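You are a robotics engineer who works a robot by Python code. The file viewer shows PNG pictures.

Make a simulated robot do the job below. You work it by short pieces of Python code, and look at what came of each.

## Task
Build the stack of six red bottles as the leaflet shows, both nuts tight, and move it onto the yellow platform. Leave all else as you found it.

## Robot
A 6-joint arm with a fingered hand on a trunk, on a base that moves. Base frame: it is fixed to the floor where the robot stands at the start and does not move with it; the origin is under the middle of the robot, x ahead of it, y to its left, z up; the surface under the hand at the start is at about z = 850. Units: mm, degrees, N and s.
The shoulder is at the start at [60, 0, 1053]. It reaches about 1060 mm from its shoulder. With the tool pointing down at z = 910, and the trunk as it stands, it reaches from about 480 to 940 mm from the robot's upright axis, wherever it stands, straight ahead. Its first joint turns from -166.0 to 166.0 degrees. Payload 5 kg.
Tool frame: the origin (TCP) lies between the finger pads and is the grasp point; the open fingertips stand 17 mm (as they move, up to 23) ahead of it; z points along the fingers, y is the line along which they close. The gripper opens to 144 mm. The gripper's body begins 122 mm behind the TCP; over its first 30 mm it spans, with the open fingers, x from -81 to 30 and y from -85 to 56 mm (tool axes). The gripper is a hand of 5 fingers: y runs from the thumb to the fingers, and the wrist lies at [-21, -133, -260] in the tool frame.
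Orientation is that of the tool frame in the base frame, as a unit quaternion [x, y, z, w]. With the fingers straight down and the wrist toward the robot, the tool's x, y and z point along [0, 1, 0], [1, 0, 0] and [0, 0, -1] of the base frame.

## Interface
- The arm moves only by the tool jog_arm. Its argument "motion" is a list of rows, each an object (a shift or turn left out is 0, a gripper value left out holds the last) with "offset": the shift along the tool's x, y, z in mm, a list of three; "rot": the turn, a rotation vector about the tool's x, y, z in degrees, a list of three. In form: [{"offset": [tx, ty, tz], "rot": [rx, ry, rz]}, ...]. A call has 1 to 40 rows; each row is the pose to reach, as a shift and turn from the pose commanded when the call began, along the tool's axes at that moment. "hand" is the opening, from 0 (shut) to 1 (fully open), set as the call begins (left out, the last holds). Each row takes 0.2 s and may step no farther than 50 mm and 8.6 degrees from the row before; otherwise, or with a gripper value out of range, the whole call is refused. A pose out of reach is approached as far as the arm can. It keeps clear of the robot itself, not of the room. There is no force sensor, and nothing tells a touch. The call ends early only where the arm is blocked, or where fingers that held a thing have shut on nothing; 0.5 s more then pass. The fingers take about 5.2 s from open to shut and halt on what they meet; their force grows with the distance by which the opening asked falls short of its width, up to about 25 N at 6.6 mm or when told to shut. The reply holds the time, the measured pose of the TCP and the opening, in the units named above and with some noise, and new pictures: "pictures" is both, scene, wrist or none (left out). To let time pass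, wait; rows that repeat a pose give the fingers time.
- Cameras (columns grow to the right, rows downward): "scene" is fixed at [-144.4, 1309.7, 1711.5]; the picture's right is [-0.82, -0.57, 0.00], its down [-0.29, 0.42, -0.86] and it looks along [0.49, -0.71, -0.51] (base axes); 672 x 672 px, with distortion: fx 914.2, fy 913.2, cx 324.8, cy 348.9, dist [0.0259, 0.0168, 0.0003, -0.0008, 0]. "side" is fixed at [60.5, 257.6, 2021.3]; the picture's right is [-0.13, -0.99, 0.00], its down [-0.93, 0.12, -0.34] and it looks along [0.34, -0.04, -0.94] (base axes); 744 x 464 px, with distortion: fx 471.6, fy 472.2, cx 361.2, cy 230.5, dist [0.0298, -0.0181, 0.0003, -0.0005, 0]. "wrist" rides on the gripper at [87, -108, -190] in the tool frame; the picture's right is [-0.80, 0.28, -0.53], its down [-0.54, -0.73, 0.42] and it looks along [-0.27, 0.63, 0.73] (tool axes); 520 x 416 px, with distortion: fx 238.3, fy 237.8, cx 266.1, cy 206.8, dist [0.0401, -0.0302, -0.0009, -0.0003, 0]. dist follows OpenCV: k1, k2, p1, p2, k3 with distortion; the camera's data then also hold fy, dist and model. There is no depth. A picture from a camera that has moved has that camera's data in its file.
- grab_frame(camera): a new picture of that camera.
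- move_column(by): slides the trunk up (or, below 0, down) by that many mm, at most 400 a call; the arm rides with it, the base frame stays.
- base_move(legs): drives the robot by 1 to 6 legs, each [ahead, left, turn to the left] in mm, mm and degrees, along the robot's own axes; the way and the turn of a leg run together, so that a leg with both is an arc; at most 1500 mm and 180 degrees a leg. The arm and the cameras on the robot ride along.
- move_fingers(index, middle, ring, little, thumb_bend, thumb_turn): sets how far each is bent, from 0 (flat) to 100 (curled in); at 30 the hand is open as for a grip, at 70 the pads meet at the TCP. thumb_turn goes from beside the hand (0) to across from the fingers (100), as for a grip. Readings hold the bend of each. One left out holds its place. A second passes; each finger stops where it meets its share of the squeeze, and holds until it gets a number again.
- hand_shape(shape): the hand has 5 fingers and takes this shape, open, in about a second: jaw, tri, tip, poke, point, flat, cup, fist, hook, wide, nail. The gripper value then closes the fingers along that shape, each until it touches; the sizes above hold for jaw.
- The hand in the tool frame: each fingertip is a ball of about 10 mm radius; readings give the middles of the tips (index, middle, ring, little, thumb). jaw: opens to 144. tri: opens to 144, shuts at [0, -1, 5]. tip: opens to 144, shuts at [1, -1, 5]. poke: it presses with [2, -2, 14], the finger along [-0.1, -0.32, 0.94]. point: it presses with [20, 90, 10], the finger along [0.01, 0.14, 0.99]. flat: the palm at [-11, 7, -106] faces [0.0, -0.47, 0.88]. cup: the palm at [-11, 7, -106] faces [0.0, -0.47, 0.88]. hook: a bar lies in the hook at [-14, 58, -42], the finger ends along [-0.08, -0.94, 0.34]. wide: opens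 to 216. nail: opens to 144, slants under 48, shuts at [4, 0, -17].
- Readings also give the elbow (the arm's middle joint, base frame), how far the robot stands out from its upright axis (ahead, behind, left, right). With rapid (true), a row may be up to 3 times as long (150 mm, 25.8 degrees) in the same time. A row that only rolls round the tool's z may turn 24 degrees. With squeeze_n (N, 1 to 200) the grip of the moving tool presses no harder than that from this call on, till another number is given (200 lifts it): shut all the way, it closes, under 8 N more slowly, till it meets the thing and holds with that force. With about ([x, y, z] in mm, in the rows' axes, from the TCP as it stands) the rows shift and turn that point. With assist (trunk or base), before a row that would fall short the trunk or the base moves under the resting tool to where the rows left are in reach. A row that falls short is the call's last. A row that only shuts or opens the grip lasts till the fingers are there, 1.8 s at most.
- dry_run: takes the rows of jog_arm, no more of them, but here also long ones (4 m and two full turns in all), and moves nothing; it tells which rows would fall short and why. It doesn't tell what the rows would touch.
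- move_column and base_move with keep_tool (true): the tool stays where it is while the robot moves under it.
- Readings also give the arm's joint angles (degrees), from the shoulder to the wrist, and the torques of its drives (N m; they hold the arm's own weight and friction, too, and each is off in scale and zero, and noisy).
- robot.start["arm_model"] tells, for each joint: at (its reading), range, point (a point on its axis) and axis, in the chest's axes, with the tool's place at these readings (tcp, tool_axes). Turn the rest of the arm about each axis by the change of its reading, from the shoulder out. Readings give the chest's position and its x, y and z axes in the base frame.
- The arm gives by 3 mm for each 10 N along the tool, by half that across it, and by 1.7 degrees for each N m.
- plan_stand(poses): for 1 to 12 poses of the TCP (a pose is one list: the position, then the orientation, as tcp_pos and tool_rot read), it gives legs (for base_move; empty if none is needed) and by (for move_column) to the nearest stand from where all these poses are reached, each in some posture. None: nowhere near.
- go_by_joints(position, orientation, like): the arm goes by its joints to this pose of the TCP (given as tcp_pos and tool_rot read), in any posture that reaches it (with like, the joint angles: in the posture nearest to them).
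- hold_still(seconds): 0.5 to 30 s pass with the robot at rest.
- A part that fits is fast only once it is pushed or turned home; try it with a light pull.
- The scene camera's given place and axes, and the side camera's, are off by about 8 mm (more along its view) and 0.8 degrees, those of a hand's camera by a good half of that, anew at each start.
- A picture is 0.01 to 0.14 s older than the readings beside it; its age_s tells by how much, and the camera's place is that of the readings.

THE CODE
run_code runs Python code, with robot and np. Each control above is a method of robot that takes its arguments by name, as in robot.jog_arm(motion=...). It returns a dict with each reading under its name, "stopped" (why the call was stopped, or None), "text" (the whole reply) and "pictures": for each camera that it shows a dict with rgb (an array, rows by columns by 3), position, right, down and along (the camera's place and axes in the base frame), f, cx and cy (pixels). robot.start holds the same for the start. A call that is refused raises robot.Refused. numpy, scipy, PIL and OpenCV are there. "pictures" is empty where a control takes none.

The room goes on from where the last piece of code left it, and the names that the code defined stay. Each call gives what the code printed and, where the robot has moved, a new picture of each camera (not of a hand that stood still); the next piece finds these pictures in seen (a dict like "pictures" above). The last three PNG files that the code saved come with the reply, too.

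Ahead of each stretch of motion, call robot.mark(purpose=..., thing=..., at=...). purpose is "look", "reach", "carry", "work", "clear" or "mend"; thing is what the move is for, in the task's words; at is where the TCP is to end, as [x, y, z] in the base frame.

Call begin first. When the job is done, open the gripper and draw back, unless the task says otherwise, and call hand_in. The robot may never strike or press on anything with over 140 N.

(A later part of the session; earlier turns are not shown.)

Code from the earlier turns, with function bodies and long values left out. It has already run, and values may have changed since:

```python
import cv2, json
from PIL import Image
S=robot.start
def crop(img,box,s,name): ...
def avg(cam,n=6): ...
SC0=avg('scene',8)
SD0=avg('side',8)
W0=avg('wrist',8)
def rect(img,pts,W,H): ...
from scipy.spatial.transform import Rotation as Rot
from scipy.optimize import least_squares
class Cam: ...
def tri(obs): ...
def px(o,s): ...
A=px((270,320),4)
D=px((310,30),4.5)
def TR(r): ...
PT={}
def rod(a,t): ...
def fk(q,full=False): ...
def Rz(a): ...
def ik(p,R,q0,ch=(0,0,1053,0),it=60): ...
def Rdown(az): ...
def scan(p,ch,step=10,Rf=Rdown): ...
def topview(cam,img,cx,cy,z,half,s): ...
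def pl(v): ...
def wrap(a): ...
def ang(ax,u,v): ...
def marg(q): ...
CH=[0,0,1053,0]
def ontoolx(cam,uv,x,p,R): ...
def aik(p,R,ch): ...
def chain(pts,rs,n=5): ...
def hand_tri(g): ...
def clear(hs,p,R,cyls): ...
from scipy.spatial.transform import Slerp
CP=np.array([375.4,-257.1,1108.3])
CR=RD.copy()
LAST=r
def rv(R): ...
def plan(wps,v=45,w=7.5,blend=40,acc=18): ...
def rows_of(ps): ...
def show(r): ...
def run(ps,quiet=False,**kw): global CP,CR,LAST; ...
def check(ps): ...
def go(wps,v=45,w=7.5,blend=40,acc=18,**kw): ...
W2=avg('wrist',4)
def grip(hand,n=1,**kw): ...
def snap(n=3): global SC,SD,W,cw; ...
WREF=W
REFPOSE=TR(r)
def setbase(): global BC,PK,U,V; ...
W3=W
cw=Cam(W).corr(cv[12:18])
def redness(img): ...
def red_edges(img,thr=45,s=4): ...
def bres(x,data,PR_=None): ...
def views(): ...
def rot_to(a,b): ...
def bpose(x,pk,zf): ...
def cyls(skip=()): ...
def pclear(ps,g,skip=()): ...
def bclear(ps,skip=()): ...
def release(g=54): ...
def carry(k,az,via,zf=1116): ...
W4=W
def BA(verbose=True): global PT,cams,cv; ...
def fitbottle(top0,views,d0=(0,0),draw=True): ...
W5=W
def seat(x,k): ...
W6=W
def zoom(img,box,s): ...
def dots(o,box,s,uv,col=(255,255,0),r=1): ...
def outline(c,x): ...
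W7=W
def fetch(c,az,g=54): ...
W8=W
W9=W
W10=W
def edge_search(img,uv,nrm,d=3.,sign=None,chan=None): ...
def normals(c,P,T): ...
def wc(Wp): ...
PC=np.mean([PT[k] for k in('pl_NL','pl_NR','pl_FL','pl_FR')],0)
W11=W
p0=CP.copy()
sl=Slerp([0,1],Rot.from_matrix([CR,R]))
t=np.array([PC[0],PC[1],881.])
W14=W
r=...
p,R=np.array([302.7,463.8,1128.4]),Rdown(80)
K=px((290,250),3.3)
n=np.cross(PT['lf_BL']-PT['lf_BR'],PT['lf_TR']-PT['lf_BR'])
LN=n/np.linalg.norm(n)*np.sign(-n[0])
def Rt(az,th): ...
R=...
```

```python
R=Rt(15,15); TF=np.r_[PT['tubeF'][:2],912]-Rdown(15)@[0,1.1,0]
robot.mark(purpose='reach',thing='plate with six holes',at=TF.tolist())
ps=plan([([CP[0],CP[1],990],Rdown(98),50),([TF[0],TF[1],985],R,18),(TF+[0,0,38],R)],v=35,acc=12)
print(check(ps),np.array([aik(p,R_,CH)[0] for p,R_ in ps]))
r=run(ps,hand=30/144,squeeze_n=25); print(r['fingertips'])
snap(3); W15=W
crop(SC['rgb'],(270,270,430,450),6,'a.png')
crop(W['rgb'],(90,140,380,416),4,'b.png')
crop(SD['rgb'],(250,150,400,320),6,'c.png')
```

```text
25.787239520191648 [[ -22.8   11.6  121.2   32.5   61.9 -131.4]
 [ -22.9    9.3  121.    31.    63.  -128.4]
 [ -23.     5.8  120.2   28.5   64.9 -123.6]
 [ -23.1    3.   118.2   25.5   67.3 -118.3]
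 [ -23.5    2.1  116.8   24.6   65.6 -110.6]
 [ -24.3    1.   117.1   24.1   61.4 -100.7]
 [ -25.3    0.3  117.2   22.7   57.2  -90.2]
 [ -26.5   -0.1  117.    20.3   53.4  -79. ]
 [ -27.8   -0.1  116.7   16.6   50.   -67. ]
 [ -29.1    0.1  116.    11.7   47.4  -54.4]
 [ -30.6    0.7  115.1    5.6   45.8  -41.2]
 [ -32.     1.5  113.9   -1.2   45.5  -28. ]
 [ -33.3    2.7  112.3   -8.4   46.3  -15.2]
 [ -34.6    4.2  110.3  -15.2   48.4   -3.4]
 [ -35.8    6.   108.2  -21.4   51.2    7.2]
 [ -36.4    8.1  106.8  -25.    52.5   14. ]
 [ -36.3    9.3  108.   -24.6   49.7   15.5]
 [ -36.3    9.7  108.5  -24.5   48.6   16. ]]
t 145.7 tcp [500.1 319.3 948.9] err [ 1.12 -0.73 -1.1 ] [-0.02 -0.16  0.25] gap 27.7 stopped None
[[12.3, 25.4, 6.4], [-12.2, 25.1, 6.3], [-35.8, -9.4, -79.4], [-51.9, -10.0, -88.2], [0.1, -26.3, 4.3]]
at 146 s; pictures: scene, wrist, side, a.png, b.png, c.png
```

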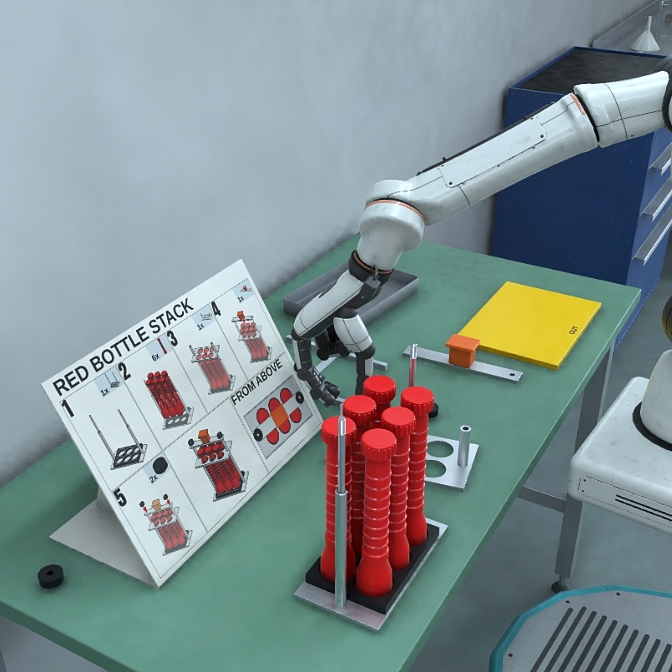

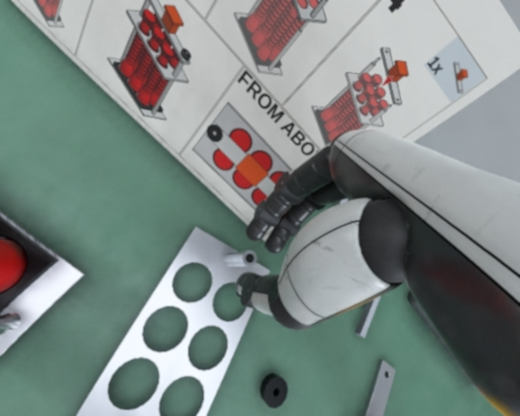

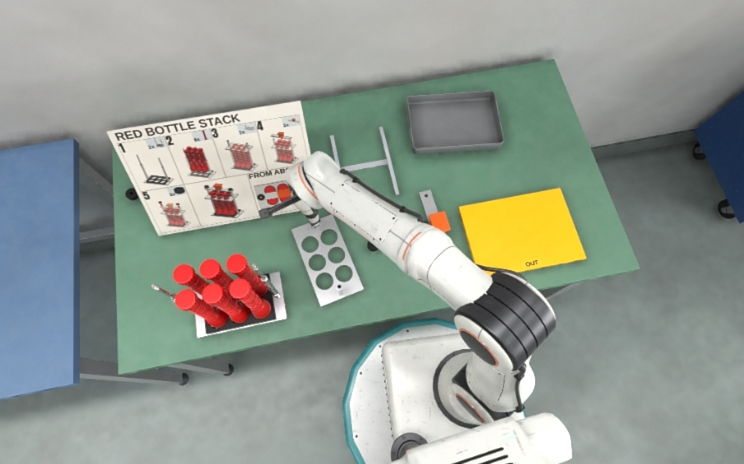

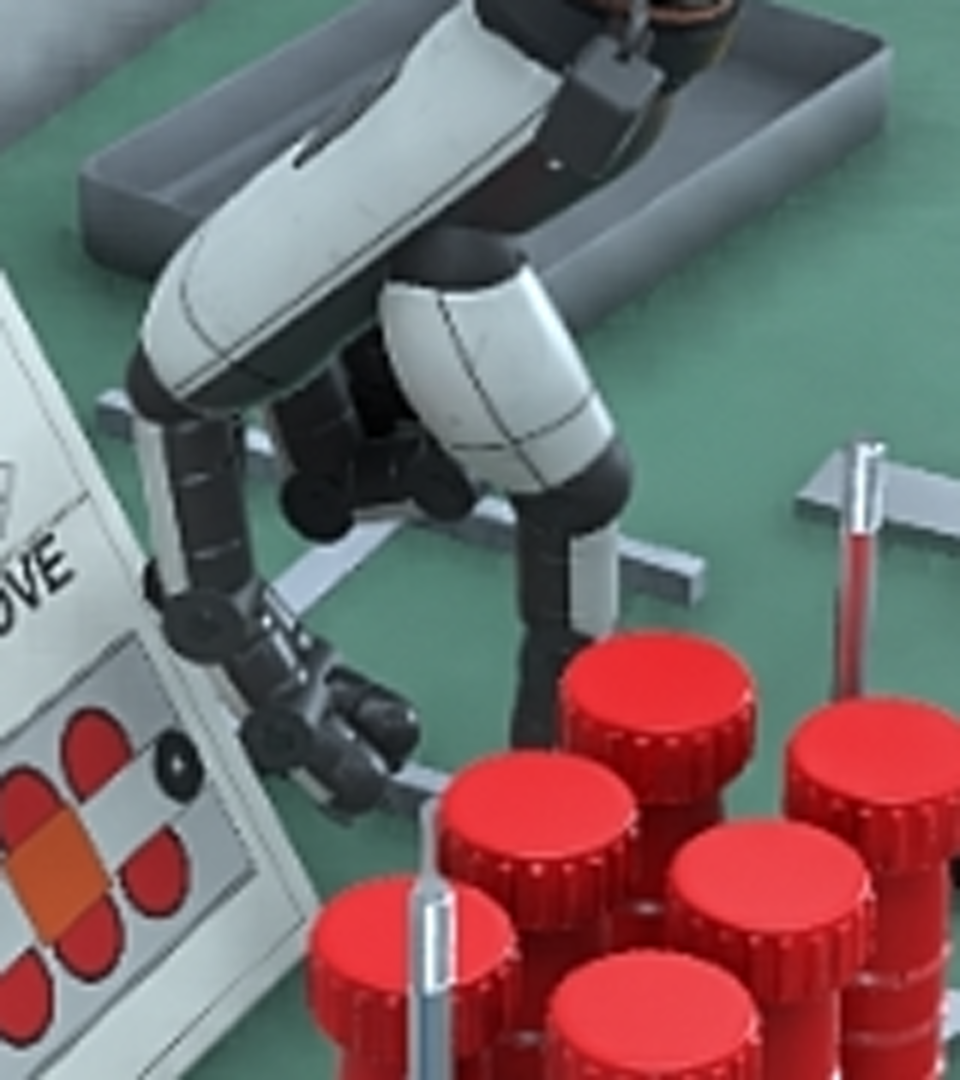

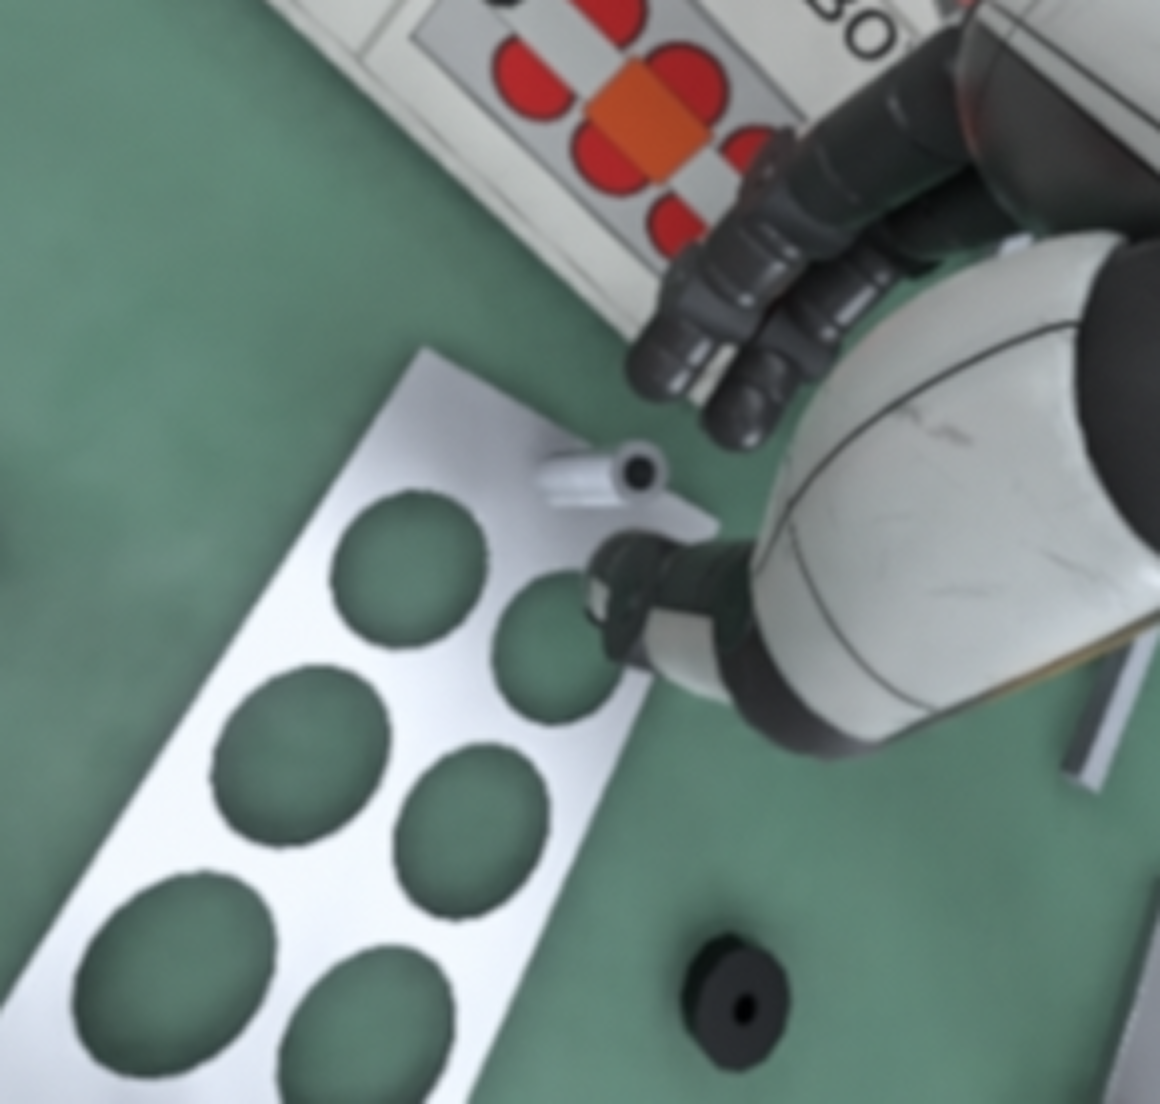

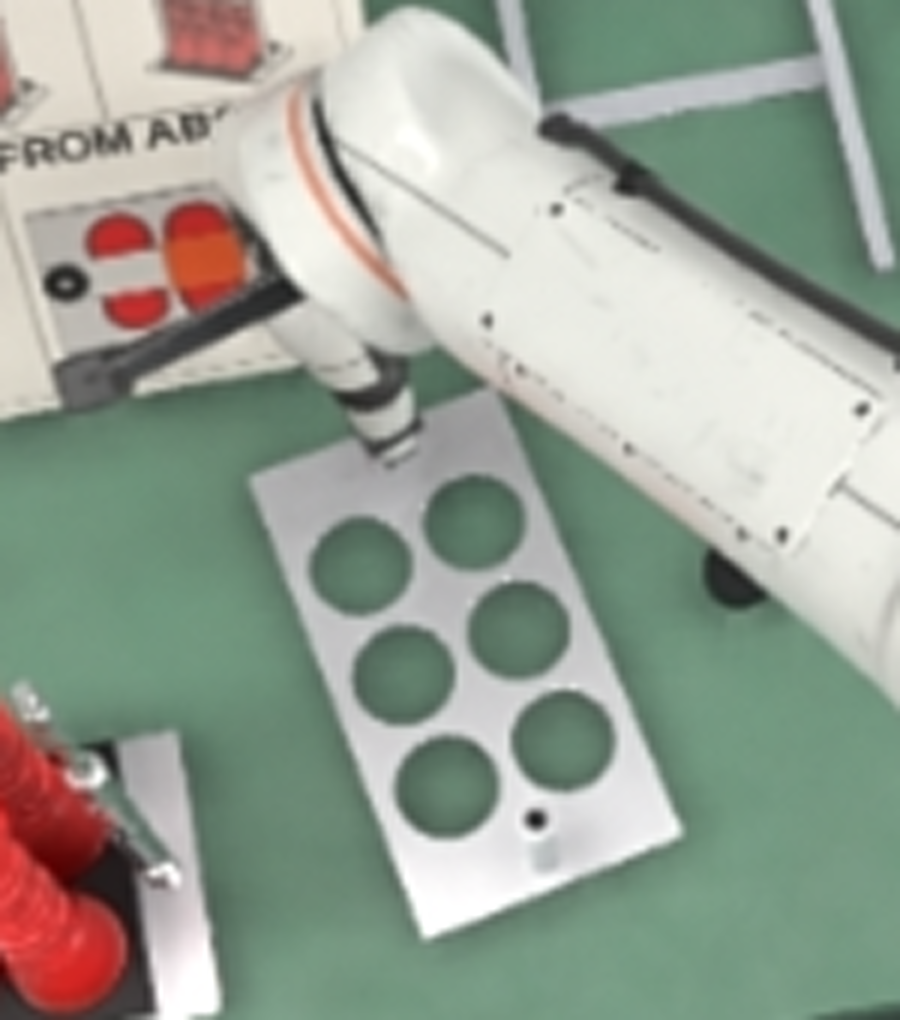

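```python
def seg(a,b,n):
    a=np.array(a,float);b=np.array(b,float); return np.linspace(a,b,n+2)[1:-1],np.tile((b-a)/np.linalg.norm(b-a),(n,1))
def circ(c,r,n,sg=1):
    t=np.linspace(0,2*np.pi,n,endpoint=False); return np.array(c,float)+np.c_[r*np.cos(t),r*np.sin(t),0*t],sg*np.c_[-np.sin(t),np.cos(t),0*t]
def rectm(a,b,z=0,st=4):
    c=[(a,-b,z),(a,b,z),(-a,b,z),(-a,-b,z)]; return [seg(c[i],c[(i+1)%4],int(np.linalg.norm(np.subtract(c[i],c[(i+1)%4]))/st)) for i in range(4)]
def cat(l): return np.concatenate([a for a,b in l]),np.concatenate([b for a,b in l])
MPL=cat(rectm(108,57)+[circ((u,v,0),21.5,32,-1) for u in(-52,0,52) for v in(-26,26)])
MBAR=cat(rectm(108,16,st=2.5)+[circ((u,0,0),4.3,16,-1) for u in(-94,94)])
MBASE=cat(rectm(108,60,st=3))
blue=lambda f:f[...,2]
def fitpose(M,p0,R0_,vs,ds=(5,3,2,2),chan=blue,thr=5,name='fit.png',planar=False,sz=600,extra=None,masks=None):
    p,R=np.array(p0,float),R0_.copy()
    for d in ds:
        dat=[]
        for i,(c,im) in enumerate(vs):
            uv,n=normals(c,M[0]@R.T+p,M[1]@R.T); off,st=edge_search(im,uv,n,d,sign=-1,chan=chan); m=st>thr
            if masks and masks[i] is not None: m&=masks[i](uv,M[0])
            dat.append((c,M[0][m],(uv+n*off[:,None])[m],n[m]))
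        def rs(x):
            Rx=Rot.from_rotvec(x[3:6]/100).as_matrix()@R
            return [((c.proj(P@Rx.T+p+x[:3])-q)*n).sum(1)+x[6+i] for i,(c,P,q,n) in enumerate(dat)]
        fs=max(.3,d/6)
        def f(x):
            r=np.concatenate(rs(x)); return np.r_[np.sign(r)*fs*np.sqrt(np.log1p((r/fs)**2)),x[6:]*3,x[:6]*([.01,.01,1e3,1e3,1e3,.01] if planar else .01)]
        s=least_squares(f,np.zeros(6+len(vs))); x=s.x; rr=rs(x); R=Rot.from_rotvec(x[3:6]/100).as_matrix()@R; p=p+x[:3]
    with np.printoptions(precision=2): print('pose',p,'yaw,pitch,roll',Rot.from_matrix(R).as_euler('ZYX',degrees=True),'inl',[int((np.abs(v)<.6).sum()) for v in rr],'mad',[round(float(np.median(np.abs(v))),2) if len(v) else None for v in rr],'bias',x[6:])
    if name:
        ims=[]
        for (c,im),(_,P,q,n),v in zip(vs,dat,rr):
            u=c.proj(M[0]@R.T+p); u=u[(u[:,0]>0)&(u[:,1]>0)&(u[:,0]<im.shape[1])&(u[:,1]<im.shape[0])]
            if not len(u): continue
            lo,hi=u.min(0),u.max(0); h=int((hi-lo).max()/2+25); x0,y0=((lo+hi)/2-h).astype(int); k=sz/(2*h)
            o=cv2.warpAffine(im,np.array([[k,0,(-x0+.5)*k-.5],[0,k,(-y0+.5)*k-.5]]),(sz,sz),flags=cv2.INTER_CUBIC)
            if len(P): dots(o,np.array([x0,y0]),k,c.proj(P@R.T+p)[np.abs(v)<.6],(255,255,0))
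            ims.append(o)
        Image.fromarray(np.hstack(ims)).save(name)
    return p,R
pp,PRm=fitpose(MPL,PC,Rz(15),views()[1:])
fitpose(MPL,PC,Rz(15),views()[2:],name=None)
fitpose(MPL,PC,Rz(15),[(cams['scene'],SC0['rgb']),(cams['side'],SD0['rgb'])],name=None)
fitpose(MPL,PC,Rz(15),[(wc(W11),W11['rgb'])],name=None)
tf=pp+PRm@[94,0,55]; print(tf); assert np.linalg.norm(tf[:2]-PT['tubeF'][:2])<3
TF=np.r_[tf[:2],912]-Rdown(15)@[0,1.1,0]
r=go([(TF,Rt(15,15))],v=10,acc=4); print(r['joint torques'])
r=grip(0,squeeze_n=25); print(r['fingertips'],r['joint torques'])
snap(2); pp,PRm=fitpose(MPL,pp,PRm,views()[1:])
crop(SC['rgb'],(270,290,430,470),6,'a.png')
crop(W['rgb'],(190,190,320,330),7,'b.png')
```

```text
pose [410.7  296.32 856.96] yaw,pitch,roll [15.29 -0.46 -2.14] inl [343, 205] mad [0.18, 0.24] bias [-0.01 -0.05]
pose [411.26 297.02 860.07] yaw,pitch,roll [15.27 -0.29 -0.39] inl [268] mad [0.14] bias [-0.17]
pose [409.06 296.55 859.44] yaw,pitch,roll [14.97 -0.16 -0.25] inl [315, 353] mad [0.13, 0.1] bias [-0.16 -0.04]
pose [410.25 295.8  859.05] yaw,pitch,roll [15.03  0.05  0.54] inl [226] mad [0.14] bias [-0.22]
[500.4 323.  912.7]
t 147.5 tcp [500.9 322.7 911.6] err [ 1.55  0.02 -0.4 ] [-0.02 -0.16  0.25] gap 27.7 stopped None
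[0.44, -22.97, 1.05, -15.06, -0.46, -1.36, -0.02]
t 149.2 tcp [501.1 322.9 911.9] err [ 1.75  0.22 -0.1 ] [-0.08 -0.43  0.18] gap 5.1 stopped None
[[12.4, 5.4, 4.3], [-12.5, 14.5, 5.4], [-34.6, -10.1, -86.2], [-50.5, -9.3, -94.9], [1.2, -14.3, 4.1]] [0.73, -23.15, 0.47, -14.66, -0.42, -1.28, 0.0]
pose [412.08 296.79 858.2 ] yaw,pitch,roll [14.6  -0.76 -1.4 ] inl [334, 205] mad [0.15, 0.19] bias [-0.03 -0.17]
at 149 s; pictures: scene, wrist, side, fit.png, a.png, b.png
```

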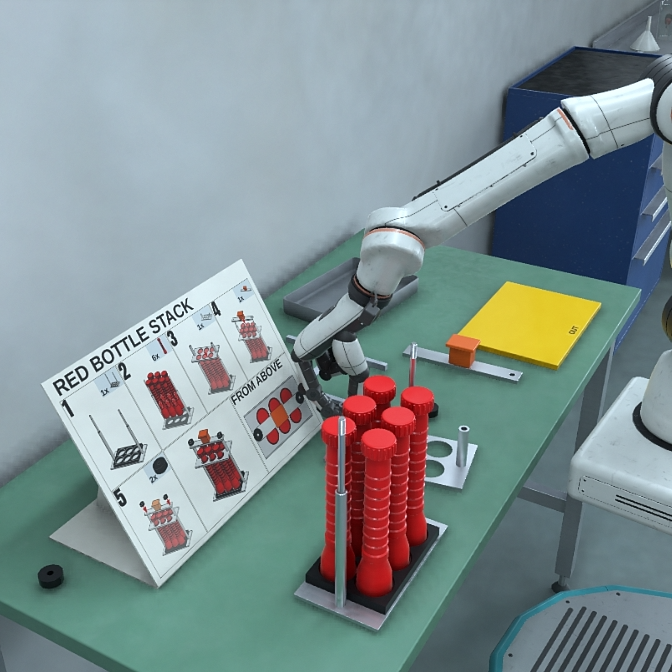

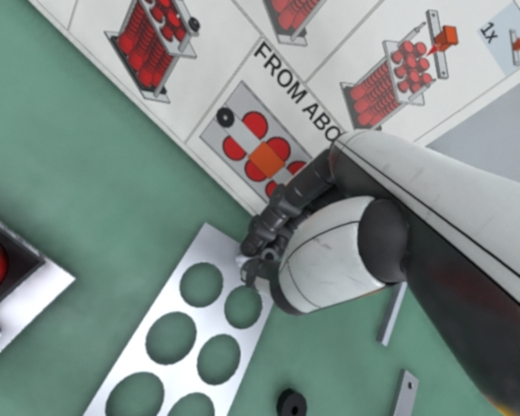

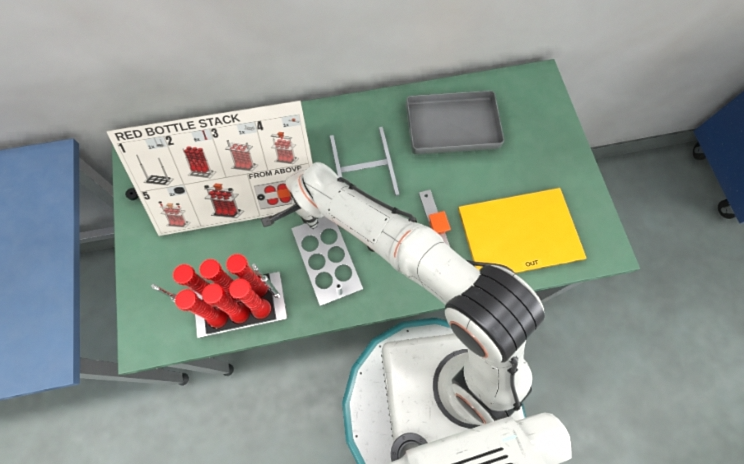

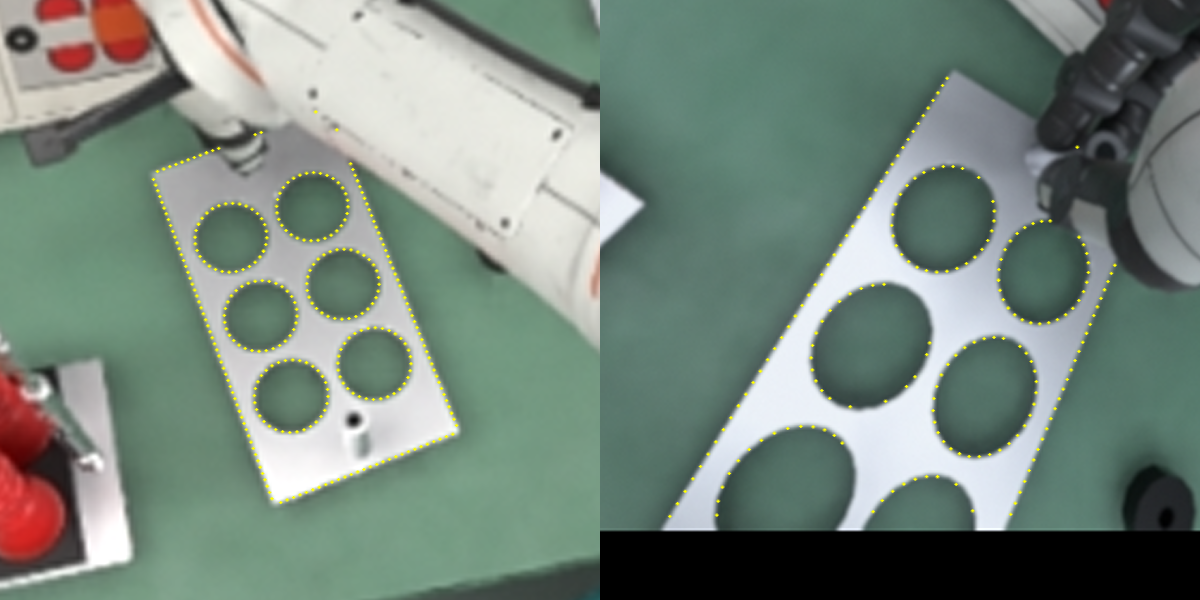

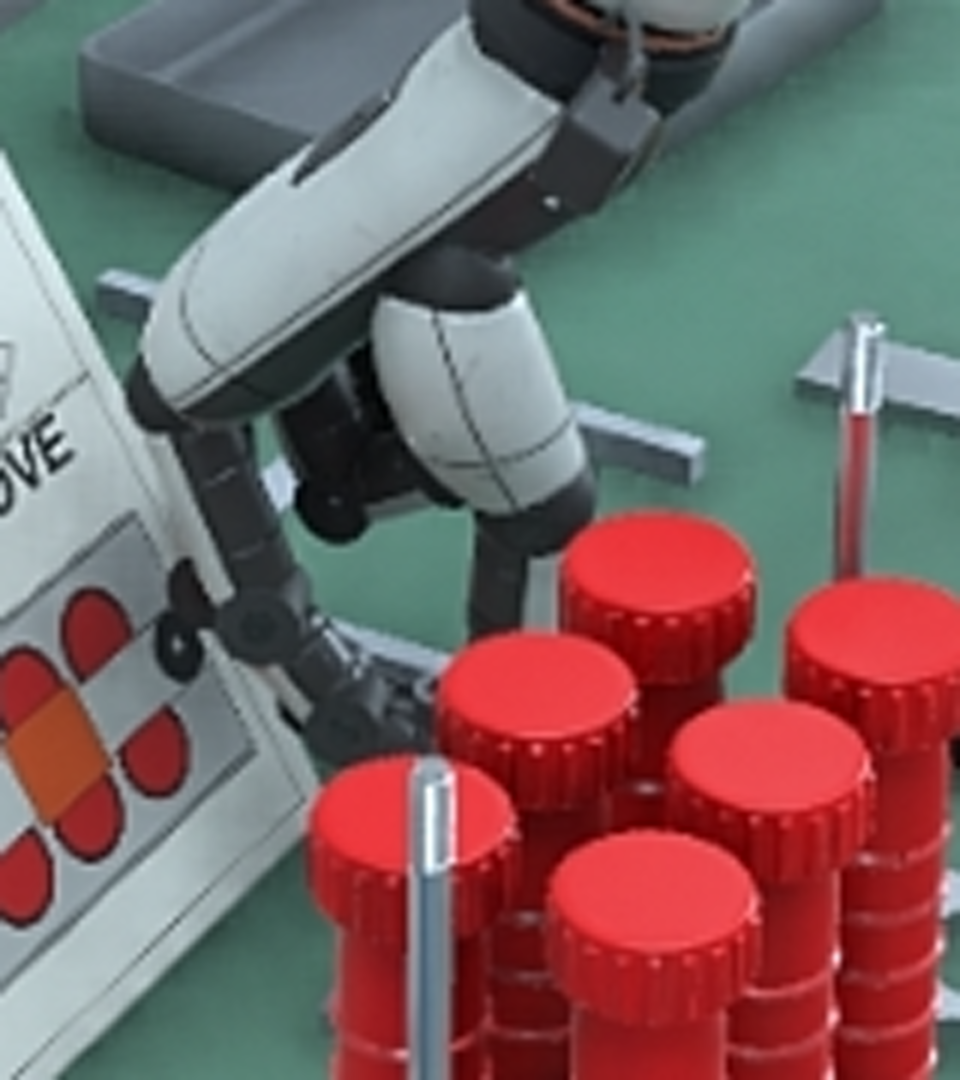

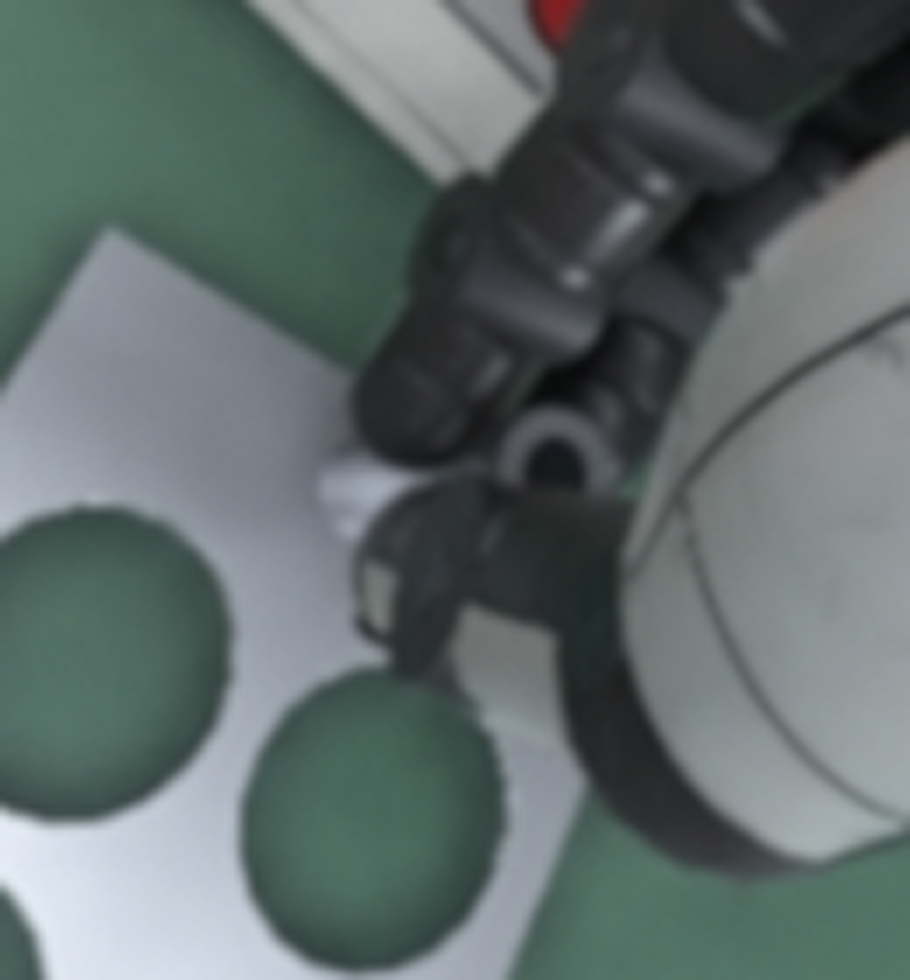

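```python
W16=W
robot.mark(purpose='carry',thing='plate with six holes',at=[312,612,1096])
r=go([(CP+[-3,-1,25],CR)],v=6,acc=3); print(r['fingertips'],r['joint torques'])
snap(2); 
fitpose(MPL,pp+[-3,-1,25],Rz(14.6),views()[2:],ds=(10,7,5,3,2,2))
crop(SC['rgb'],(380,380,500,500),8,'a.png')
crop(W['rgb'],(190,190,320,330),7,'b.png')
```

```text
t 151.1 tcp [497.9 323.1 935.1] err [ 1.55  1.42 -1.9 ] [ 0.32 -0.28  0.21] gap 5.2 stopped None
[[11.1, 3.9, 2.7], [-11.9, 17.5, 6.0], [-35.5, -5.9, -93.0], [-51.5, -7.4, -99.8], [-0.1, -13.5, 4.5]] [0.83, -23.7, 0.69, -15.89, -0.16, -1.29, -0.02]
pose [410.76 302.38 878.31] yaw,pitch,roll [16.32 -3.63 12.45] inl [249] mad [0.13] bias [-0.21]
at 151 s; pictures: scene, wrist, side, fit.png, a.png, b.png
```

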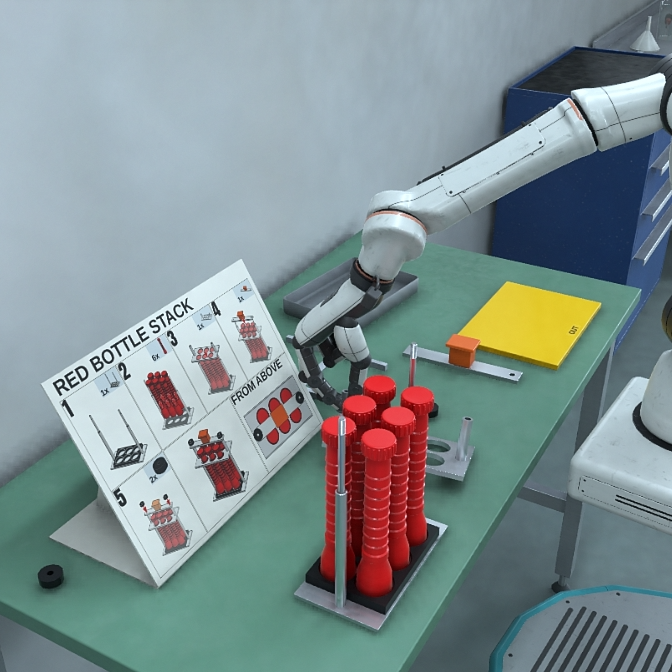

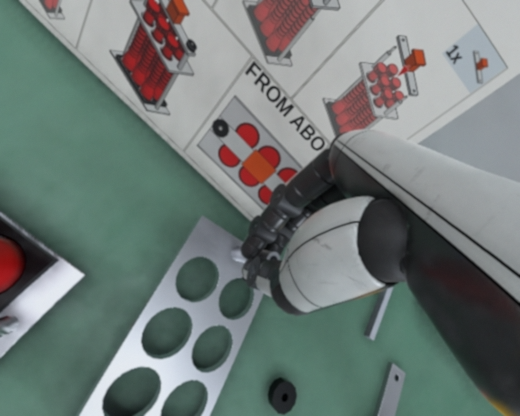

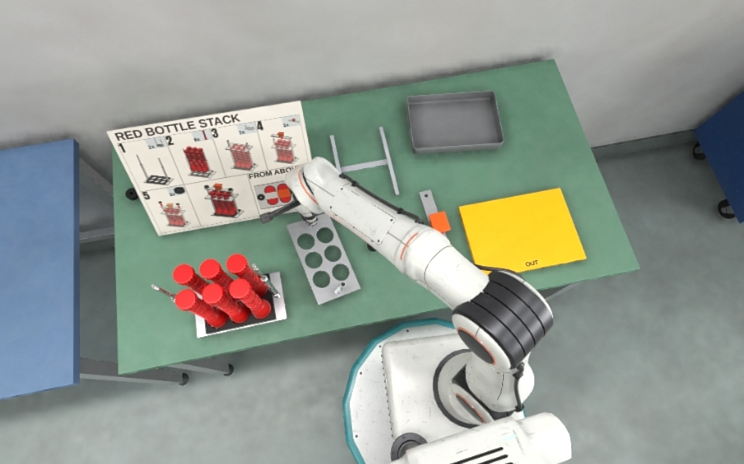

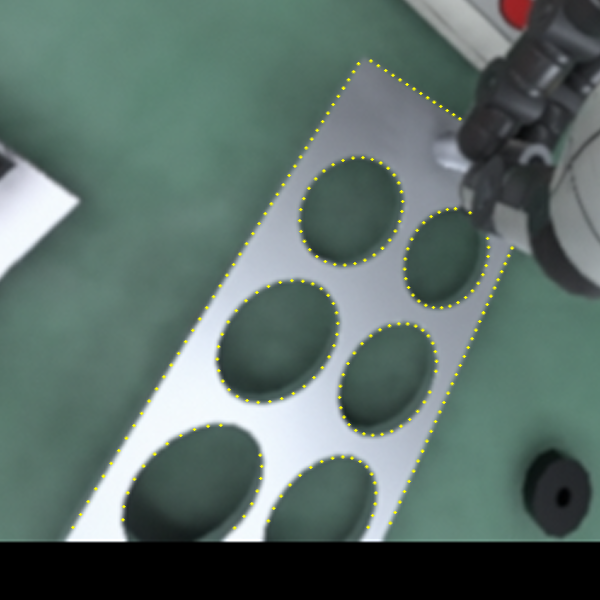

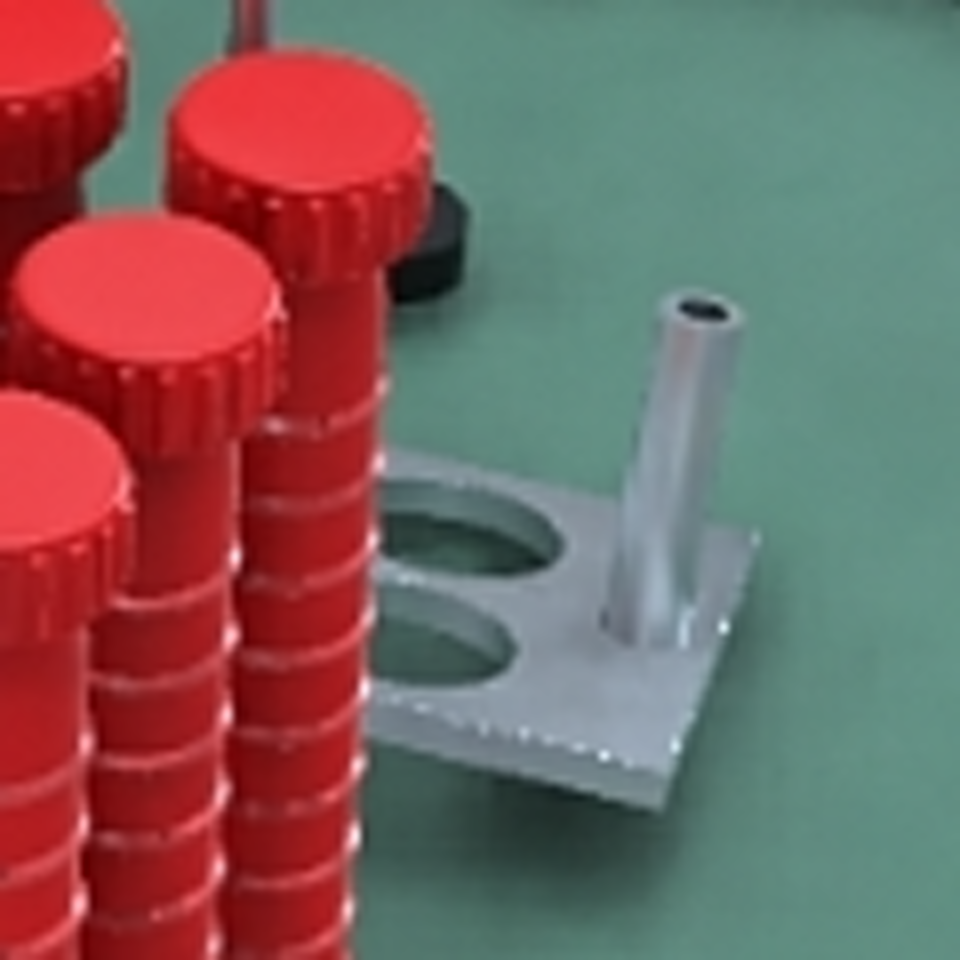

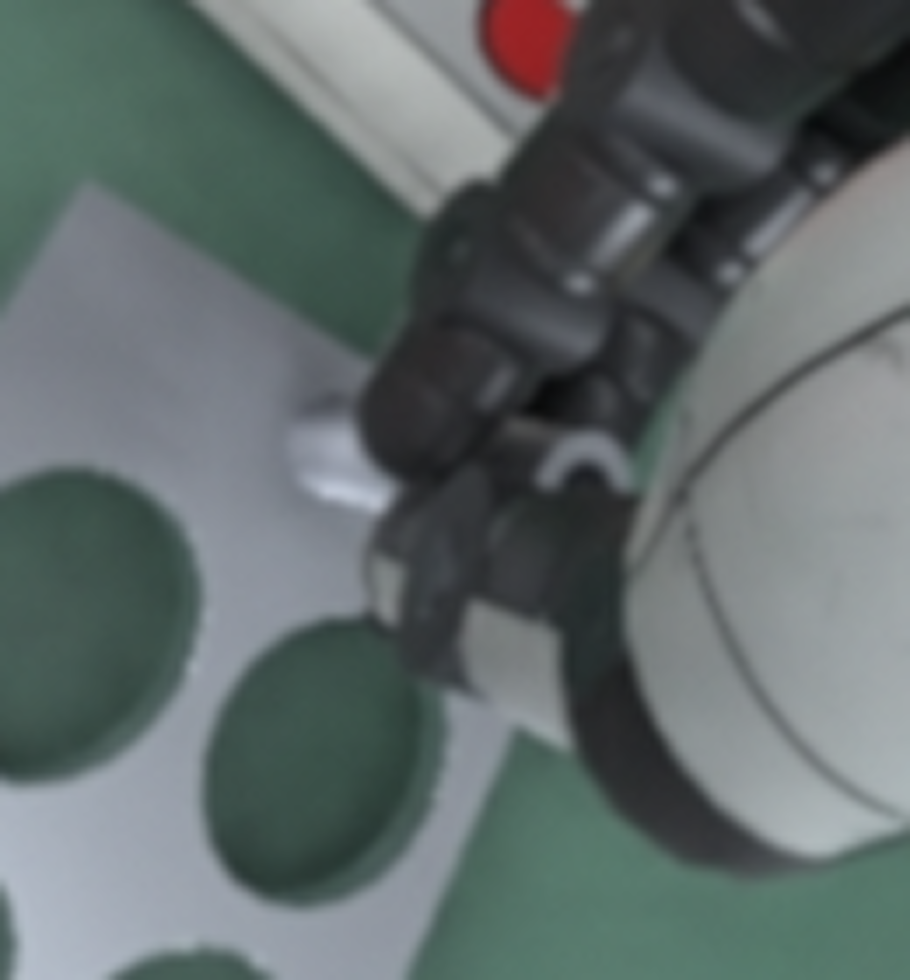

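```python
robot.mark(purpose='mend',thing='plate with six holes',at=(TF+[-8,-2,0]).tolist())
r=go([(TF+[-8,-2,0],CR)],v=6,acc=3); print(r['fingertips'],r['joint torques'])
r=grip(24/144); print(r['fingertips'])
snap(3); W17=W
pp,PRm=fitpose(MPL,np.r_[pp[:2]+[-8,0],859.3],Rz(15.5),views()[2:],ds=(10,7,5,3,2,2),planar=True)
fitpose(MPL,pp,PRm,views()[1:2],planar=True,name=None)
p,R=TR(r); print('sleeve in tool',R.T@(pp+PRm@[94,0,47]-p))
box=(220,210,300,300); o=zoom((255*(W['rgb']/255.)**.7).astype(np.uint8),box,11)
dots(o,box,11,cw.proj(circ((94,0,65),8.5,24)[0]@PRm.T+pp),r=2)
th=np.linspace(0,6.283,36)
for t in r['fingertips'][:2]: dots(o,box,11,cw.proj(R@t+p+8*(np.outer(np.cos(th),cw.R[0])+np.outer(np.sin(th),cw.R[1]))),(255,0,0))
Image.fromarray(o).save('b.png')
```

```text
t 152.9 tcp [492.2 320.9 912.1] err [0.85 0.22 0.1 ] [-0.07 -0.41  0.27] gap 5.0 stopped None
[[12.2, 3.5, 3.9], [-14.8, 15.9, 6.4], [-35.5, -5.9, -93.0], [-51.5, -7.4, -99.8], [1.4, -11.8, 3.2]] [1.11, -21.62, 0.6, -14.28, -0.18, -1.04, 0.03]
t 154.4 tcp [492.7 321.1 909.9] err [ 1.35  0.42 -2.1 ] [0.06 0.34 0.15] gap 24.2 stopped None
[[13.6, 22.2, 4.8], [-11.3, 21.4, 6.7], [-35.0, -8.6, -81.8], [-51.5, -11.7, -88.4], [-0.8, -23.0, 4.5]]
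pose [404.6  295.91 859.3 ] yaw,pitch,roll [12.32 -0.   -0.  ] inl [238] mad [0.25] bias [-0.19]
pose [404.28 296.27 859.3 ] yaw,pitch,roll [12.26 -0.   -0.  ] inl [332] mad [0.11] bias [-0.05]
sleeve in tool [-5.9  3.1  2.9]
at 154 s; pictures: scene, wrist, side, fit.png, b.png
```

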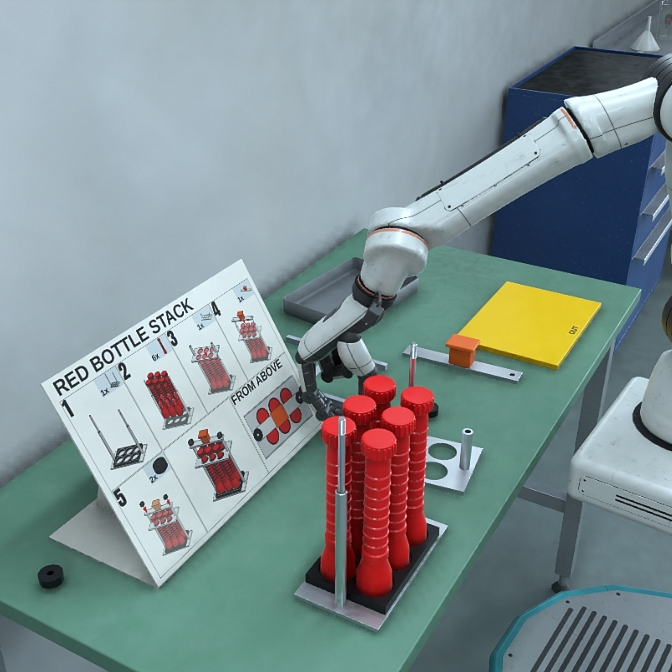

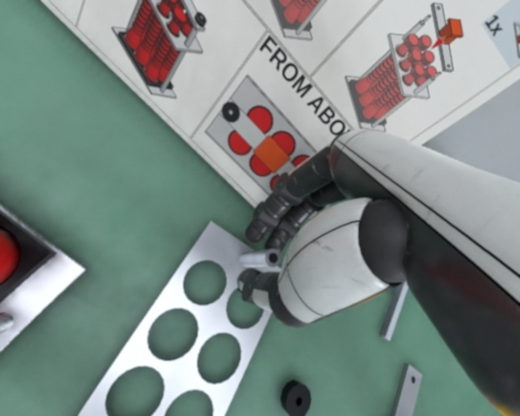

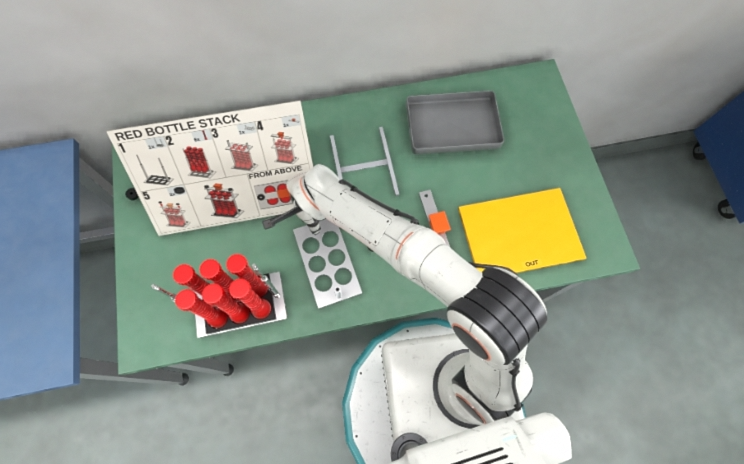

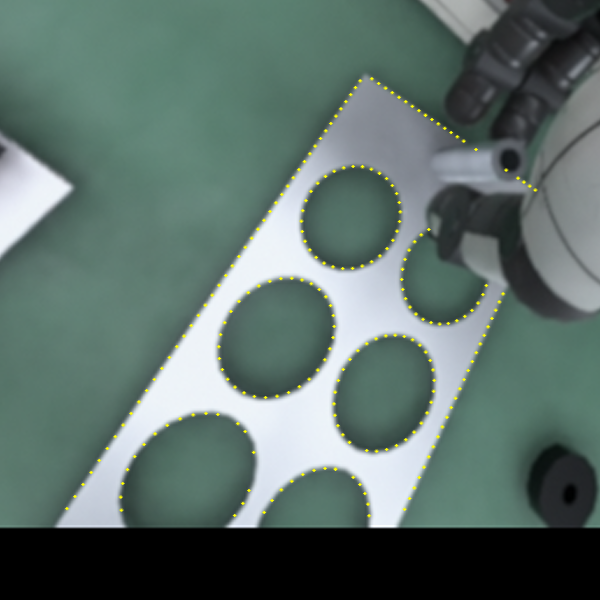

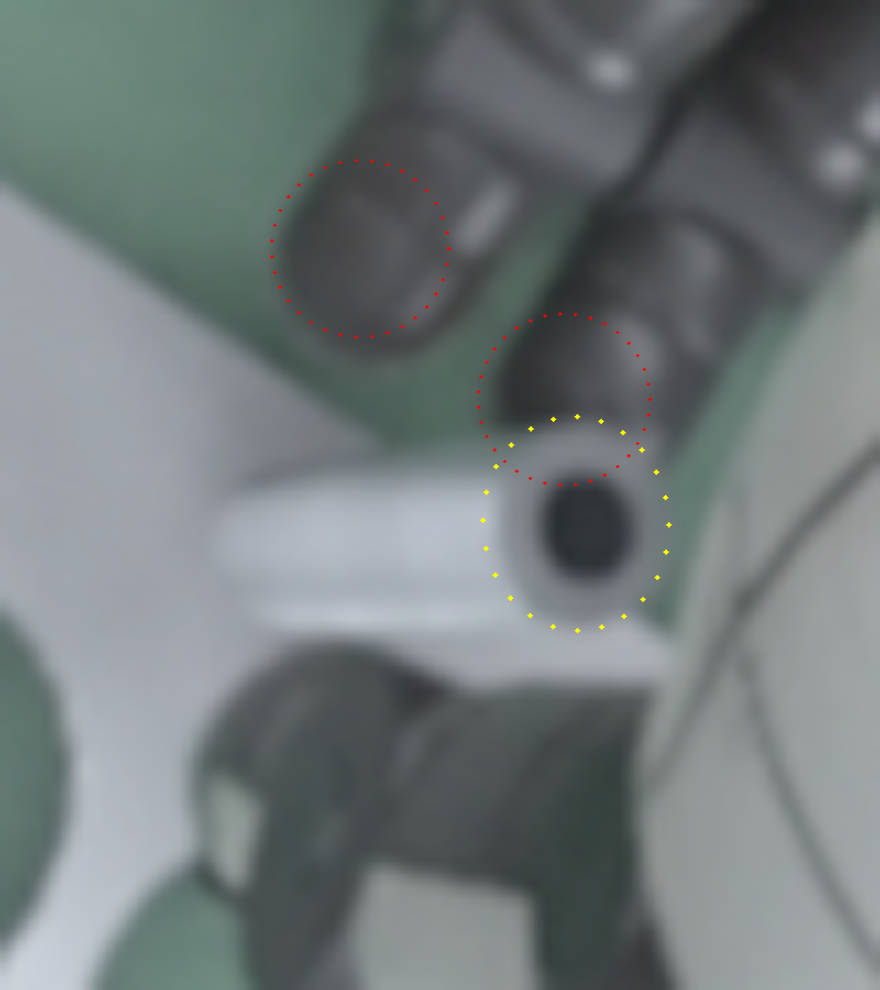

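```python
tf=pp+PRm@[94,0,0]; TF=np.r_[tf[:2],910]-Rdown(12.3)@[0,1.1,0]-[1,0,0]
r=go([(TF,Rt(12.3,16))],v=3,acc=2); snap(2)
q,Q=fitpose(MPL,pp,PRm,views()[2:],planar=True,name=None); p,R=TR(r); e=R.T@(q+Q@[94,0,47]-p); print('sleeve in tool',e,R.T@(pp+PRm@[94,0,47]-p))
assert abs(e[0])<1.2
r=grip(0,squeeze_n=25); print(r['fingertips'],r['joint torques'])
snap(2); W18=W
crop(W['rgb'],(190,190,320,330),7,'b.png')
```

```text
t 155.6 tcp [496.1 314.3 909.3] err [ 1.74 -1.44 -0.7 ] [ 0.09 -0.13 -0.1 ] gap 24.2 stopped None
pose [404.69 297.48 859.3 ] yaw,pitch,roll [12.32 -0.   -0.  ] inl [241] mad [0.24] bias [-0.2]
sleeve in tool [3.1 1.9 2.6] [1.6 1.5 2.7]
Traceback (most recent call last):
  File "code44", line 5, in <module>
    assert abs(e[0])<1.2
           ^^^^^^^^^^^^^
AssertionError
at 156 s; pictures: scene, wrist, side
```

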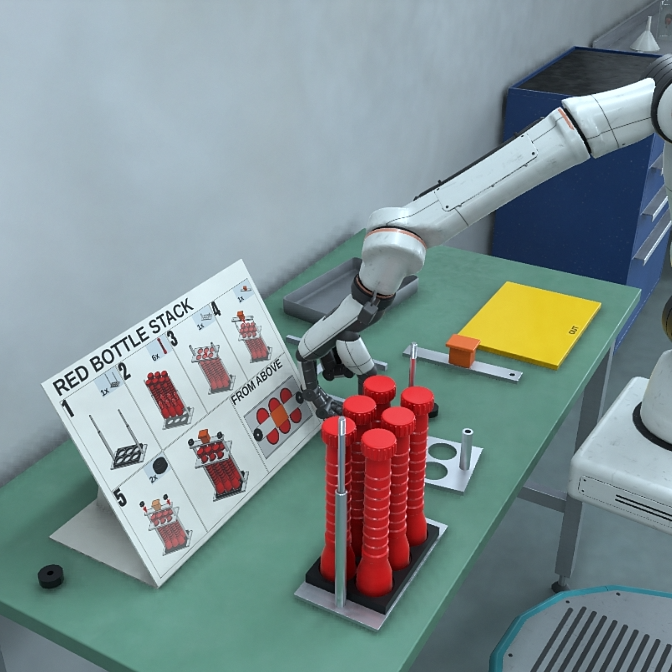

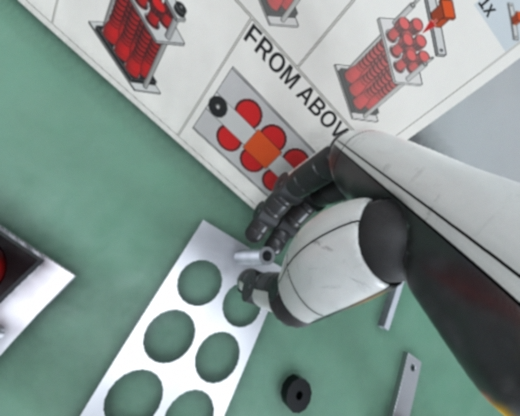

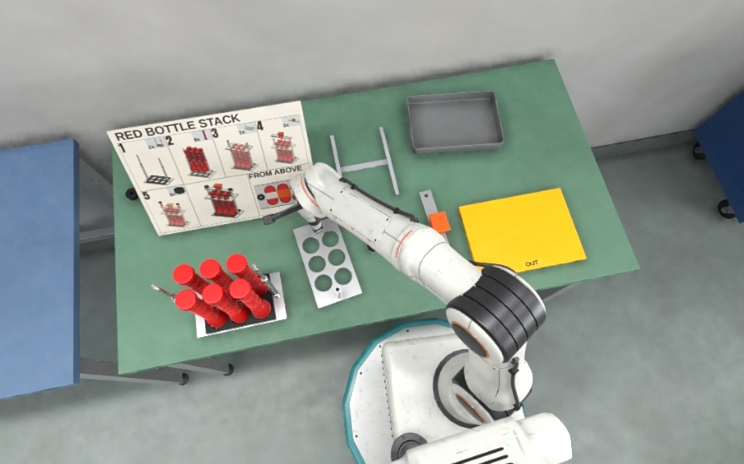

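```python
W18=W
def mount(Wp,p,R):
    c=Cam(Wp); return R.T@(c.c-p),c.R@R
def PE(p,e,R): return np.array(p),Rot.from_rotvec(e,degrees=True).as_matrix()@R
L=[(W0,*TR(S)),(W2,*PE([713.3,-2.4,1145.8],[-.09,.07,-.14],Rdown(15))),(WREF,*REFPOSE),(W3,*PE([302.7,463.8,1128.4],[.01,.11,.24],Rdown(80))),(W4,*PE([294.7,515.3,1109.5],[.06,.1,.07],Rdown(25))),(W5,*PE([289.8,567.6,1111.2],[-.18,.15,.14],Rdown(10))),
(W6,*PE([347.8,521.3,1111.1],[-.19,-.18,.01],Rdown(50))),(W7,*PE([347.6,522.2,1093.6],[-.19,-.18,.01],Rdown(50))),(W8,*PE([341.4,572,1110.7],[-.11,.04,.01],Rdown(50))),(W9,*PE([338.3,573.6,1094.7],[-.11,.04,.01],Rdown(50))),(W10,*PE([409.9,296.5,929.9],[-.03,.23,-.04],Rdown(104.863))),
(W15,*PE([500.1,319.3,948.9],[-.02,-.16,.25],Rt(15,15))),(W16,*PE([501.1,322.9,911.9],[-.08,-.43,.18],Rt(15,15))),(W17,*PE([492.7,321.1,909.9],[.06,.34,.15],Rt(15,15))),(W18,*TR(LAST))]
ms=[mount(*a) for a in L]; MR=Rot.from_matrix([m[1] for m in ms]).mean().as_matrix(); MP=np.mean([m[0] for m in ms],0)
with np.printoptions(precision=2):
    for m in ms: print(m[0],rv(m[1]@MR.T))
    print(MP,MR)
CT0=Cam(W0); CT0.c=MP; CT0.R=MR; CT=CT0.corr(cv[12:18])
for Wp,p,R in L[-2:]:
    q,Q=fitpose(MPL,R.T@(pp-p),R.T@PRm,[(CT,Wp['rgb'])],name=None); print('sleeve in tool',q+Q@[94,0,47])
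```

```text
[  88.3 -107.9 -188.2] [ 0.03 -0.05  0.06]
[  87.5  -107.9  -187.13] [-0.02  0.09  0.03]
[  86.43 -107.76 -188.83] [-0.01  0.06 -0.05]
[  88.88 -107.19 -188.61] [ 0.13 -0.09  0.06]
[  87.91 -108.39 -189.03] [-0.01  0.07  0.07]
[  88.34 -108.23 -187.7 ] [-0.05  0.02 -0.1 ]
[  88.65 -108.59 -188.55] [0.06 0.1  0.15]
[  86.95 -107.82 -188.04] [ 0.02  0.06 -0.02]
[  88.1  -107.26 -188.96] [-0.01 -0.09  0.06]
[  88.4  -108.3  -188.25] [ 0.16 -0.11  0.02]
[  86.82 -107.77 -188.61] [ 0.01  0.06 -0.  ]
[  88.69 -105.83 -188.78] [ 0.03  0.06 -0.08]
[  88.03 -108.34 -188.25] [-0.09 -0.17 -0.18]
[  87.57 -109.39 -189.41] [-0.14  0.03 -0.04]
[  89.88 -108.68 -188.18] [-0.1  -0.04  0.02]
[  88.03 -107.96 -188.44] [[-0.8   0.28 -0.53]
 [-0.54 -0.73  0.42]
 [-0.27  0.63  0.73]]
pose [ -1.21 -74.4   73.21] yaw,pitch,roll [  92.85   15.67 -179.87] inl [237] mad [0.14] bias [-0.24]
sleeve in tool [-5.2  3.3  2.6]
pose [  1.12 -75.69  72.81] yaw,pitch,roll [ 89.87  16.17 179.54] inl [235] mad [0.17] bias [-0.25]
sleeve in tool [1.7 1.5 1.5]
at 156 s; pictures: none, as the robot has not moved
```

```python
def wpose(Wp):
    c=Cam(Wp); R=c.R.T@MR; return c.c-R@MP,R
print(wpose(W)[0]-CP)
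r=run([(CP+CR@[0.8,0,0],CR)]*8,hand=0,squeeze_n=25); print(r['fingertips'],r['joint torques'])
snap(2); W19=W; print(wpose(W)[0]-CP)
q,Q=fitpose(MPL,q,Q,[(CT,W['rgb'])],name=None); print('sleeve in tool',q+Q@[94,0,47])
crop(W['rgb'],(190,190,320,330),7,'b.png')
```

```text
[ 1.   0.4 -0.7]
t 158.7 tcp [495.1 315.7 908.5] err [ 0.91 -0.82 -1.5 ] [ 0.04 -0.38 -0.08] gap 8.0 stopped None
[[12.5, 11.6, 4.3], [-13.3, 11.4, 4.7], [-35.4, -5.8, -93.2], [-52.3, -7.6, -100.2], [1.0, -14.5, 3.1]] [0.24, -24.36, 0.96, -16.19, -0.26, -1.3, 0.17]
[ 1.1 -0.5 -1. ]
pose [  1.64 -74.41  71.82] yaw,pitch,roll [ 90.46  15.92 179.84] inl [235] mad [0.16] bias [-0.24]
sleeve in tool [1.2 3.1 0.8]
at 159 s; pictures: scene, wrist, side, b.png
```

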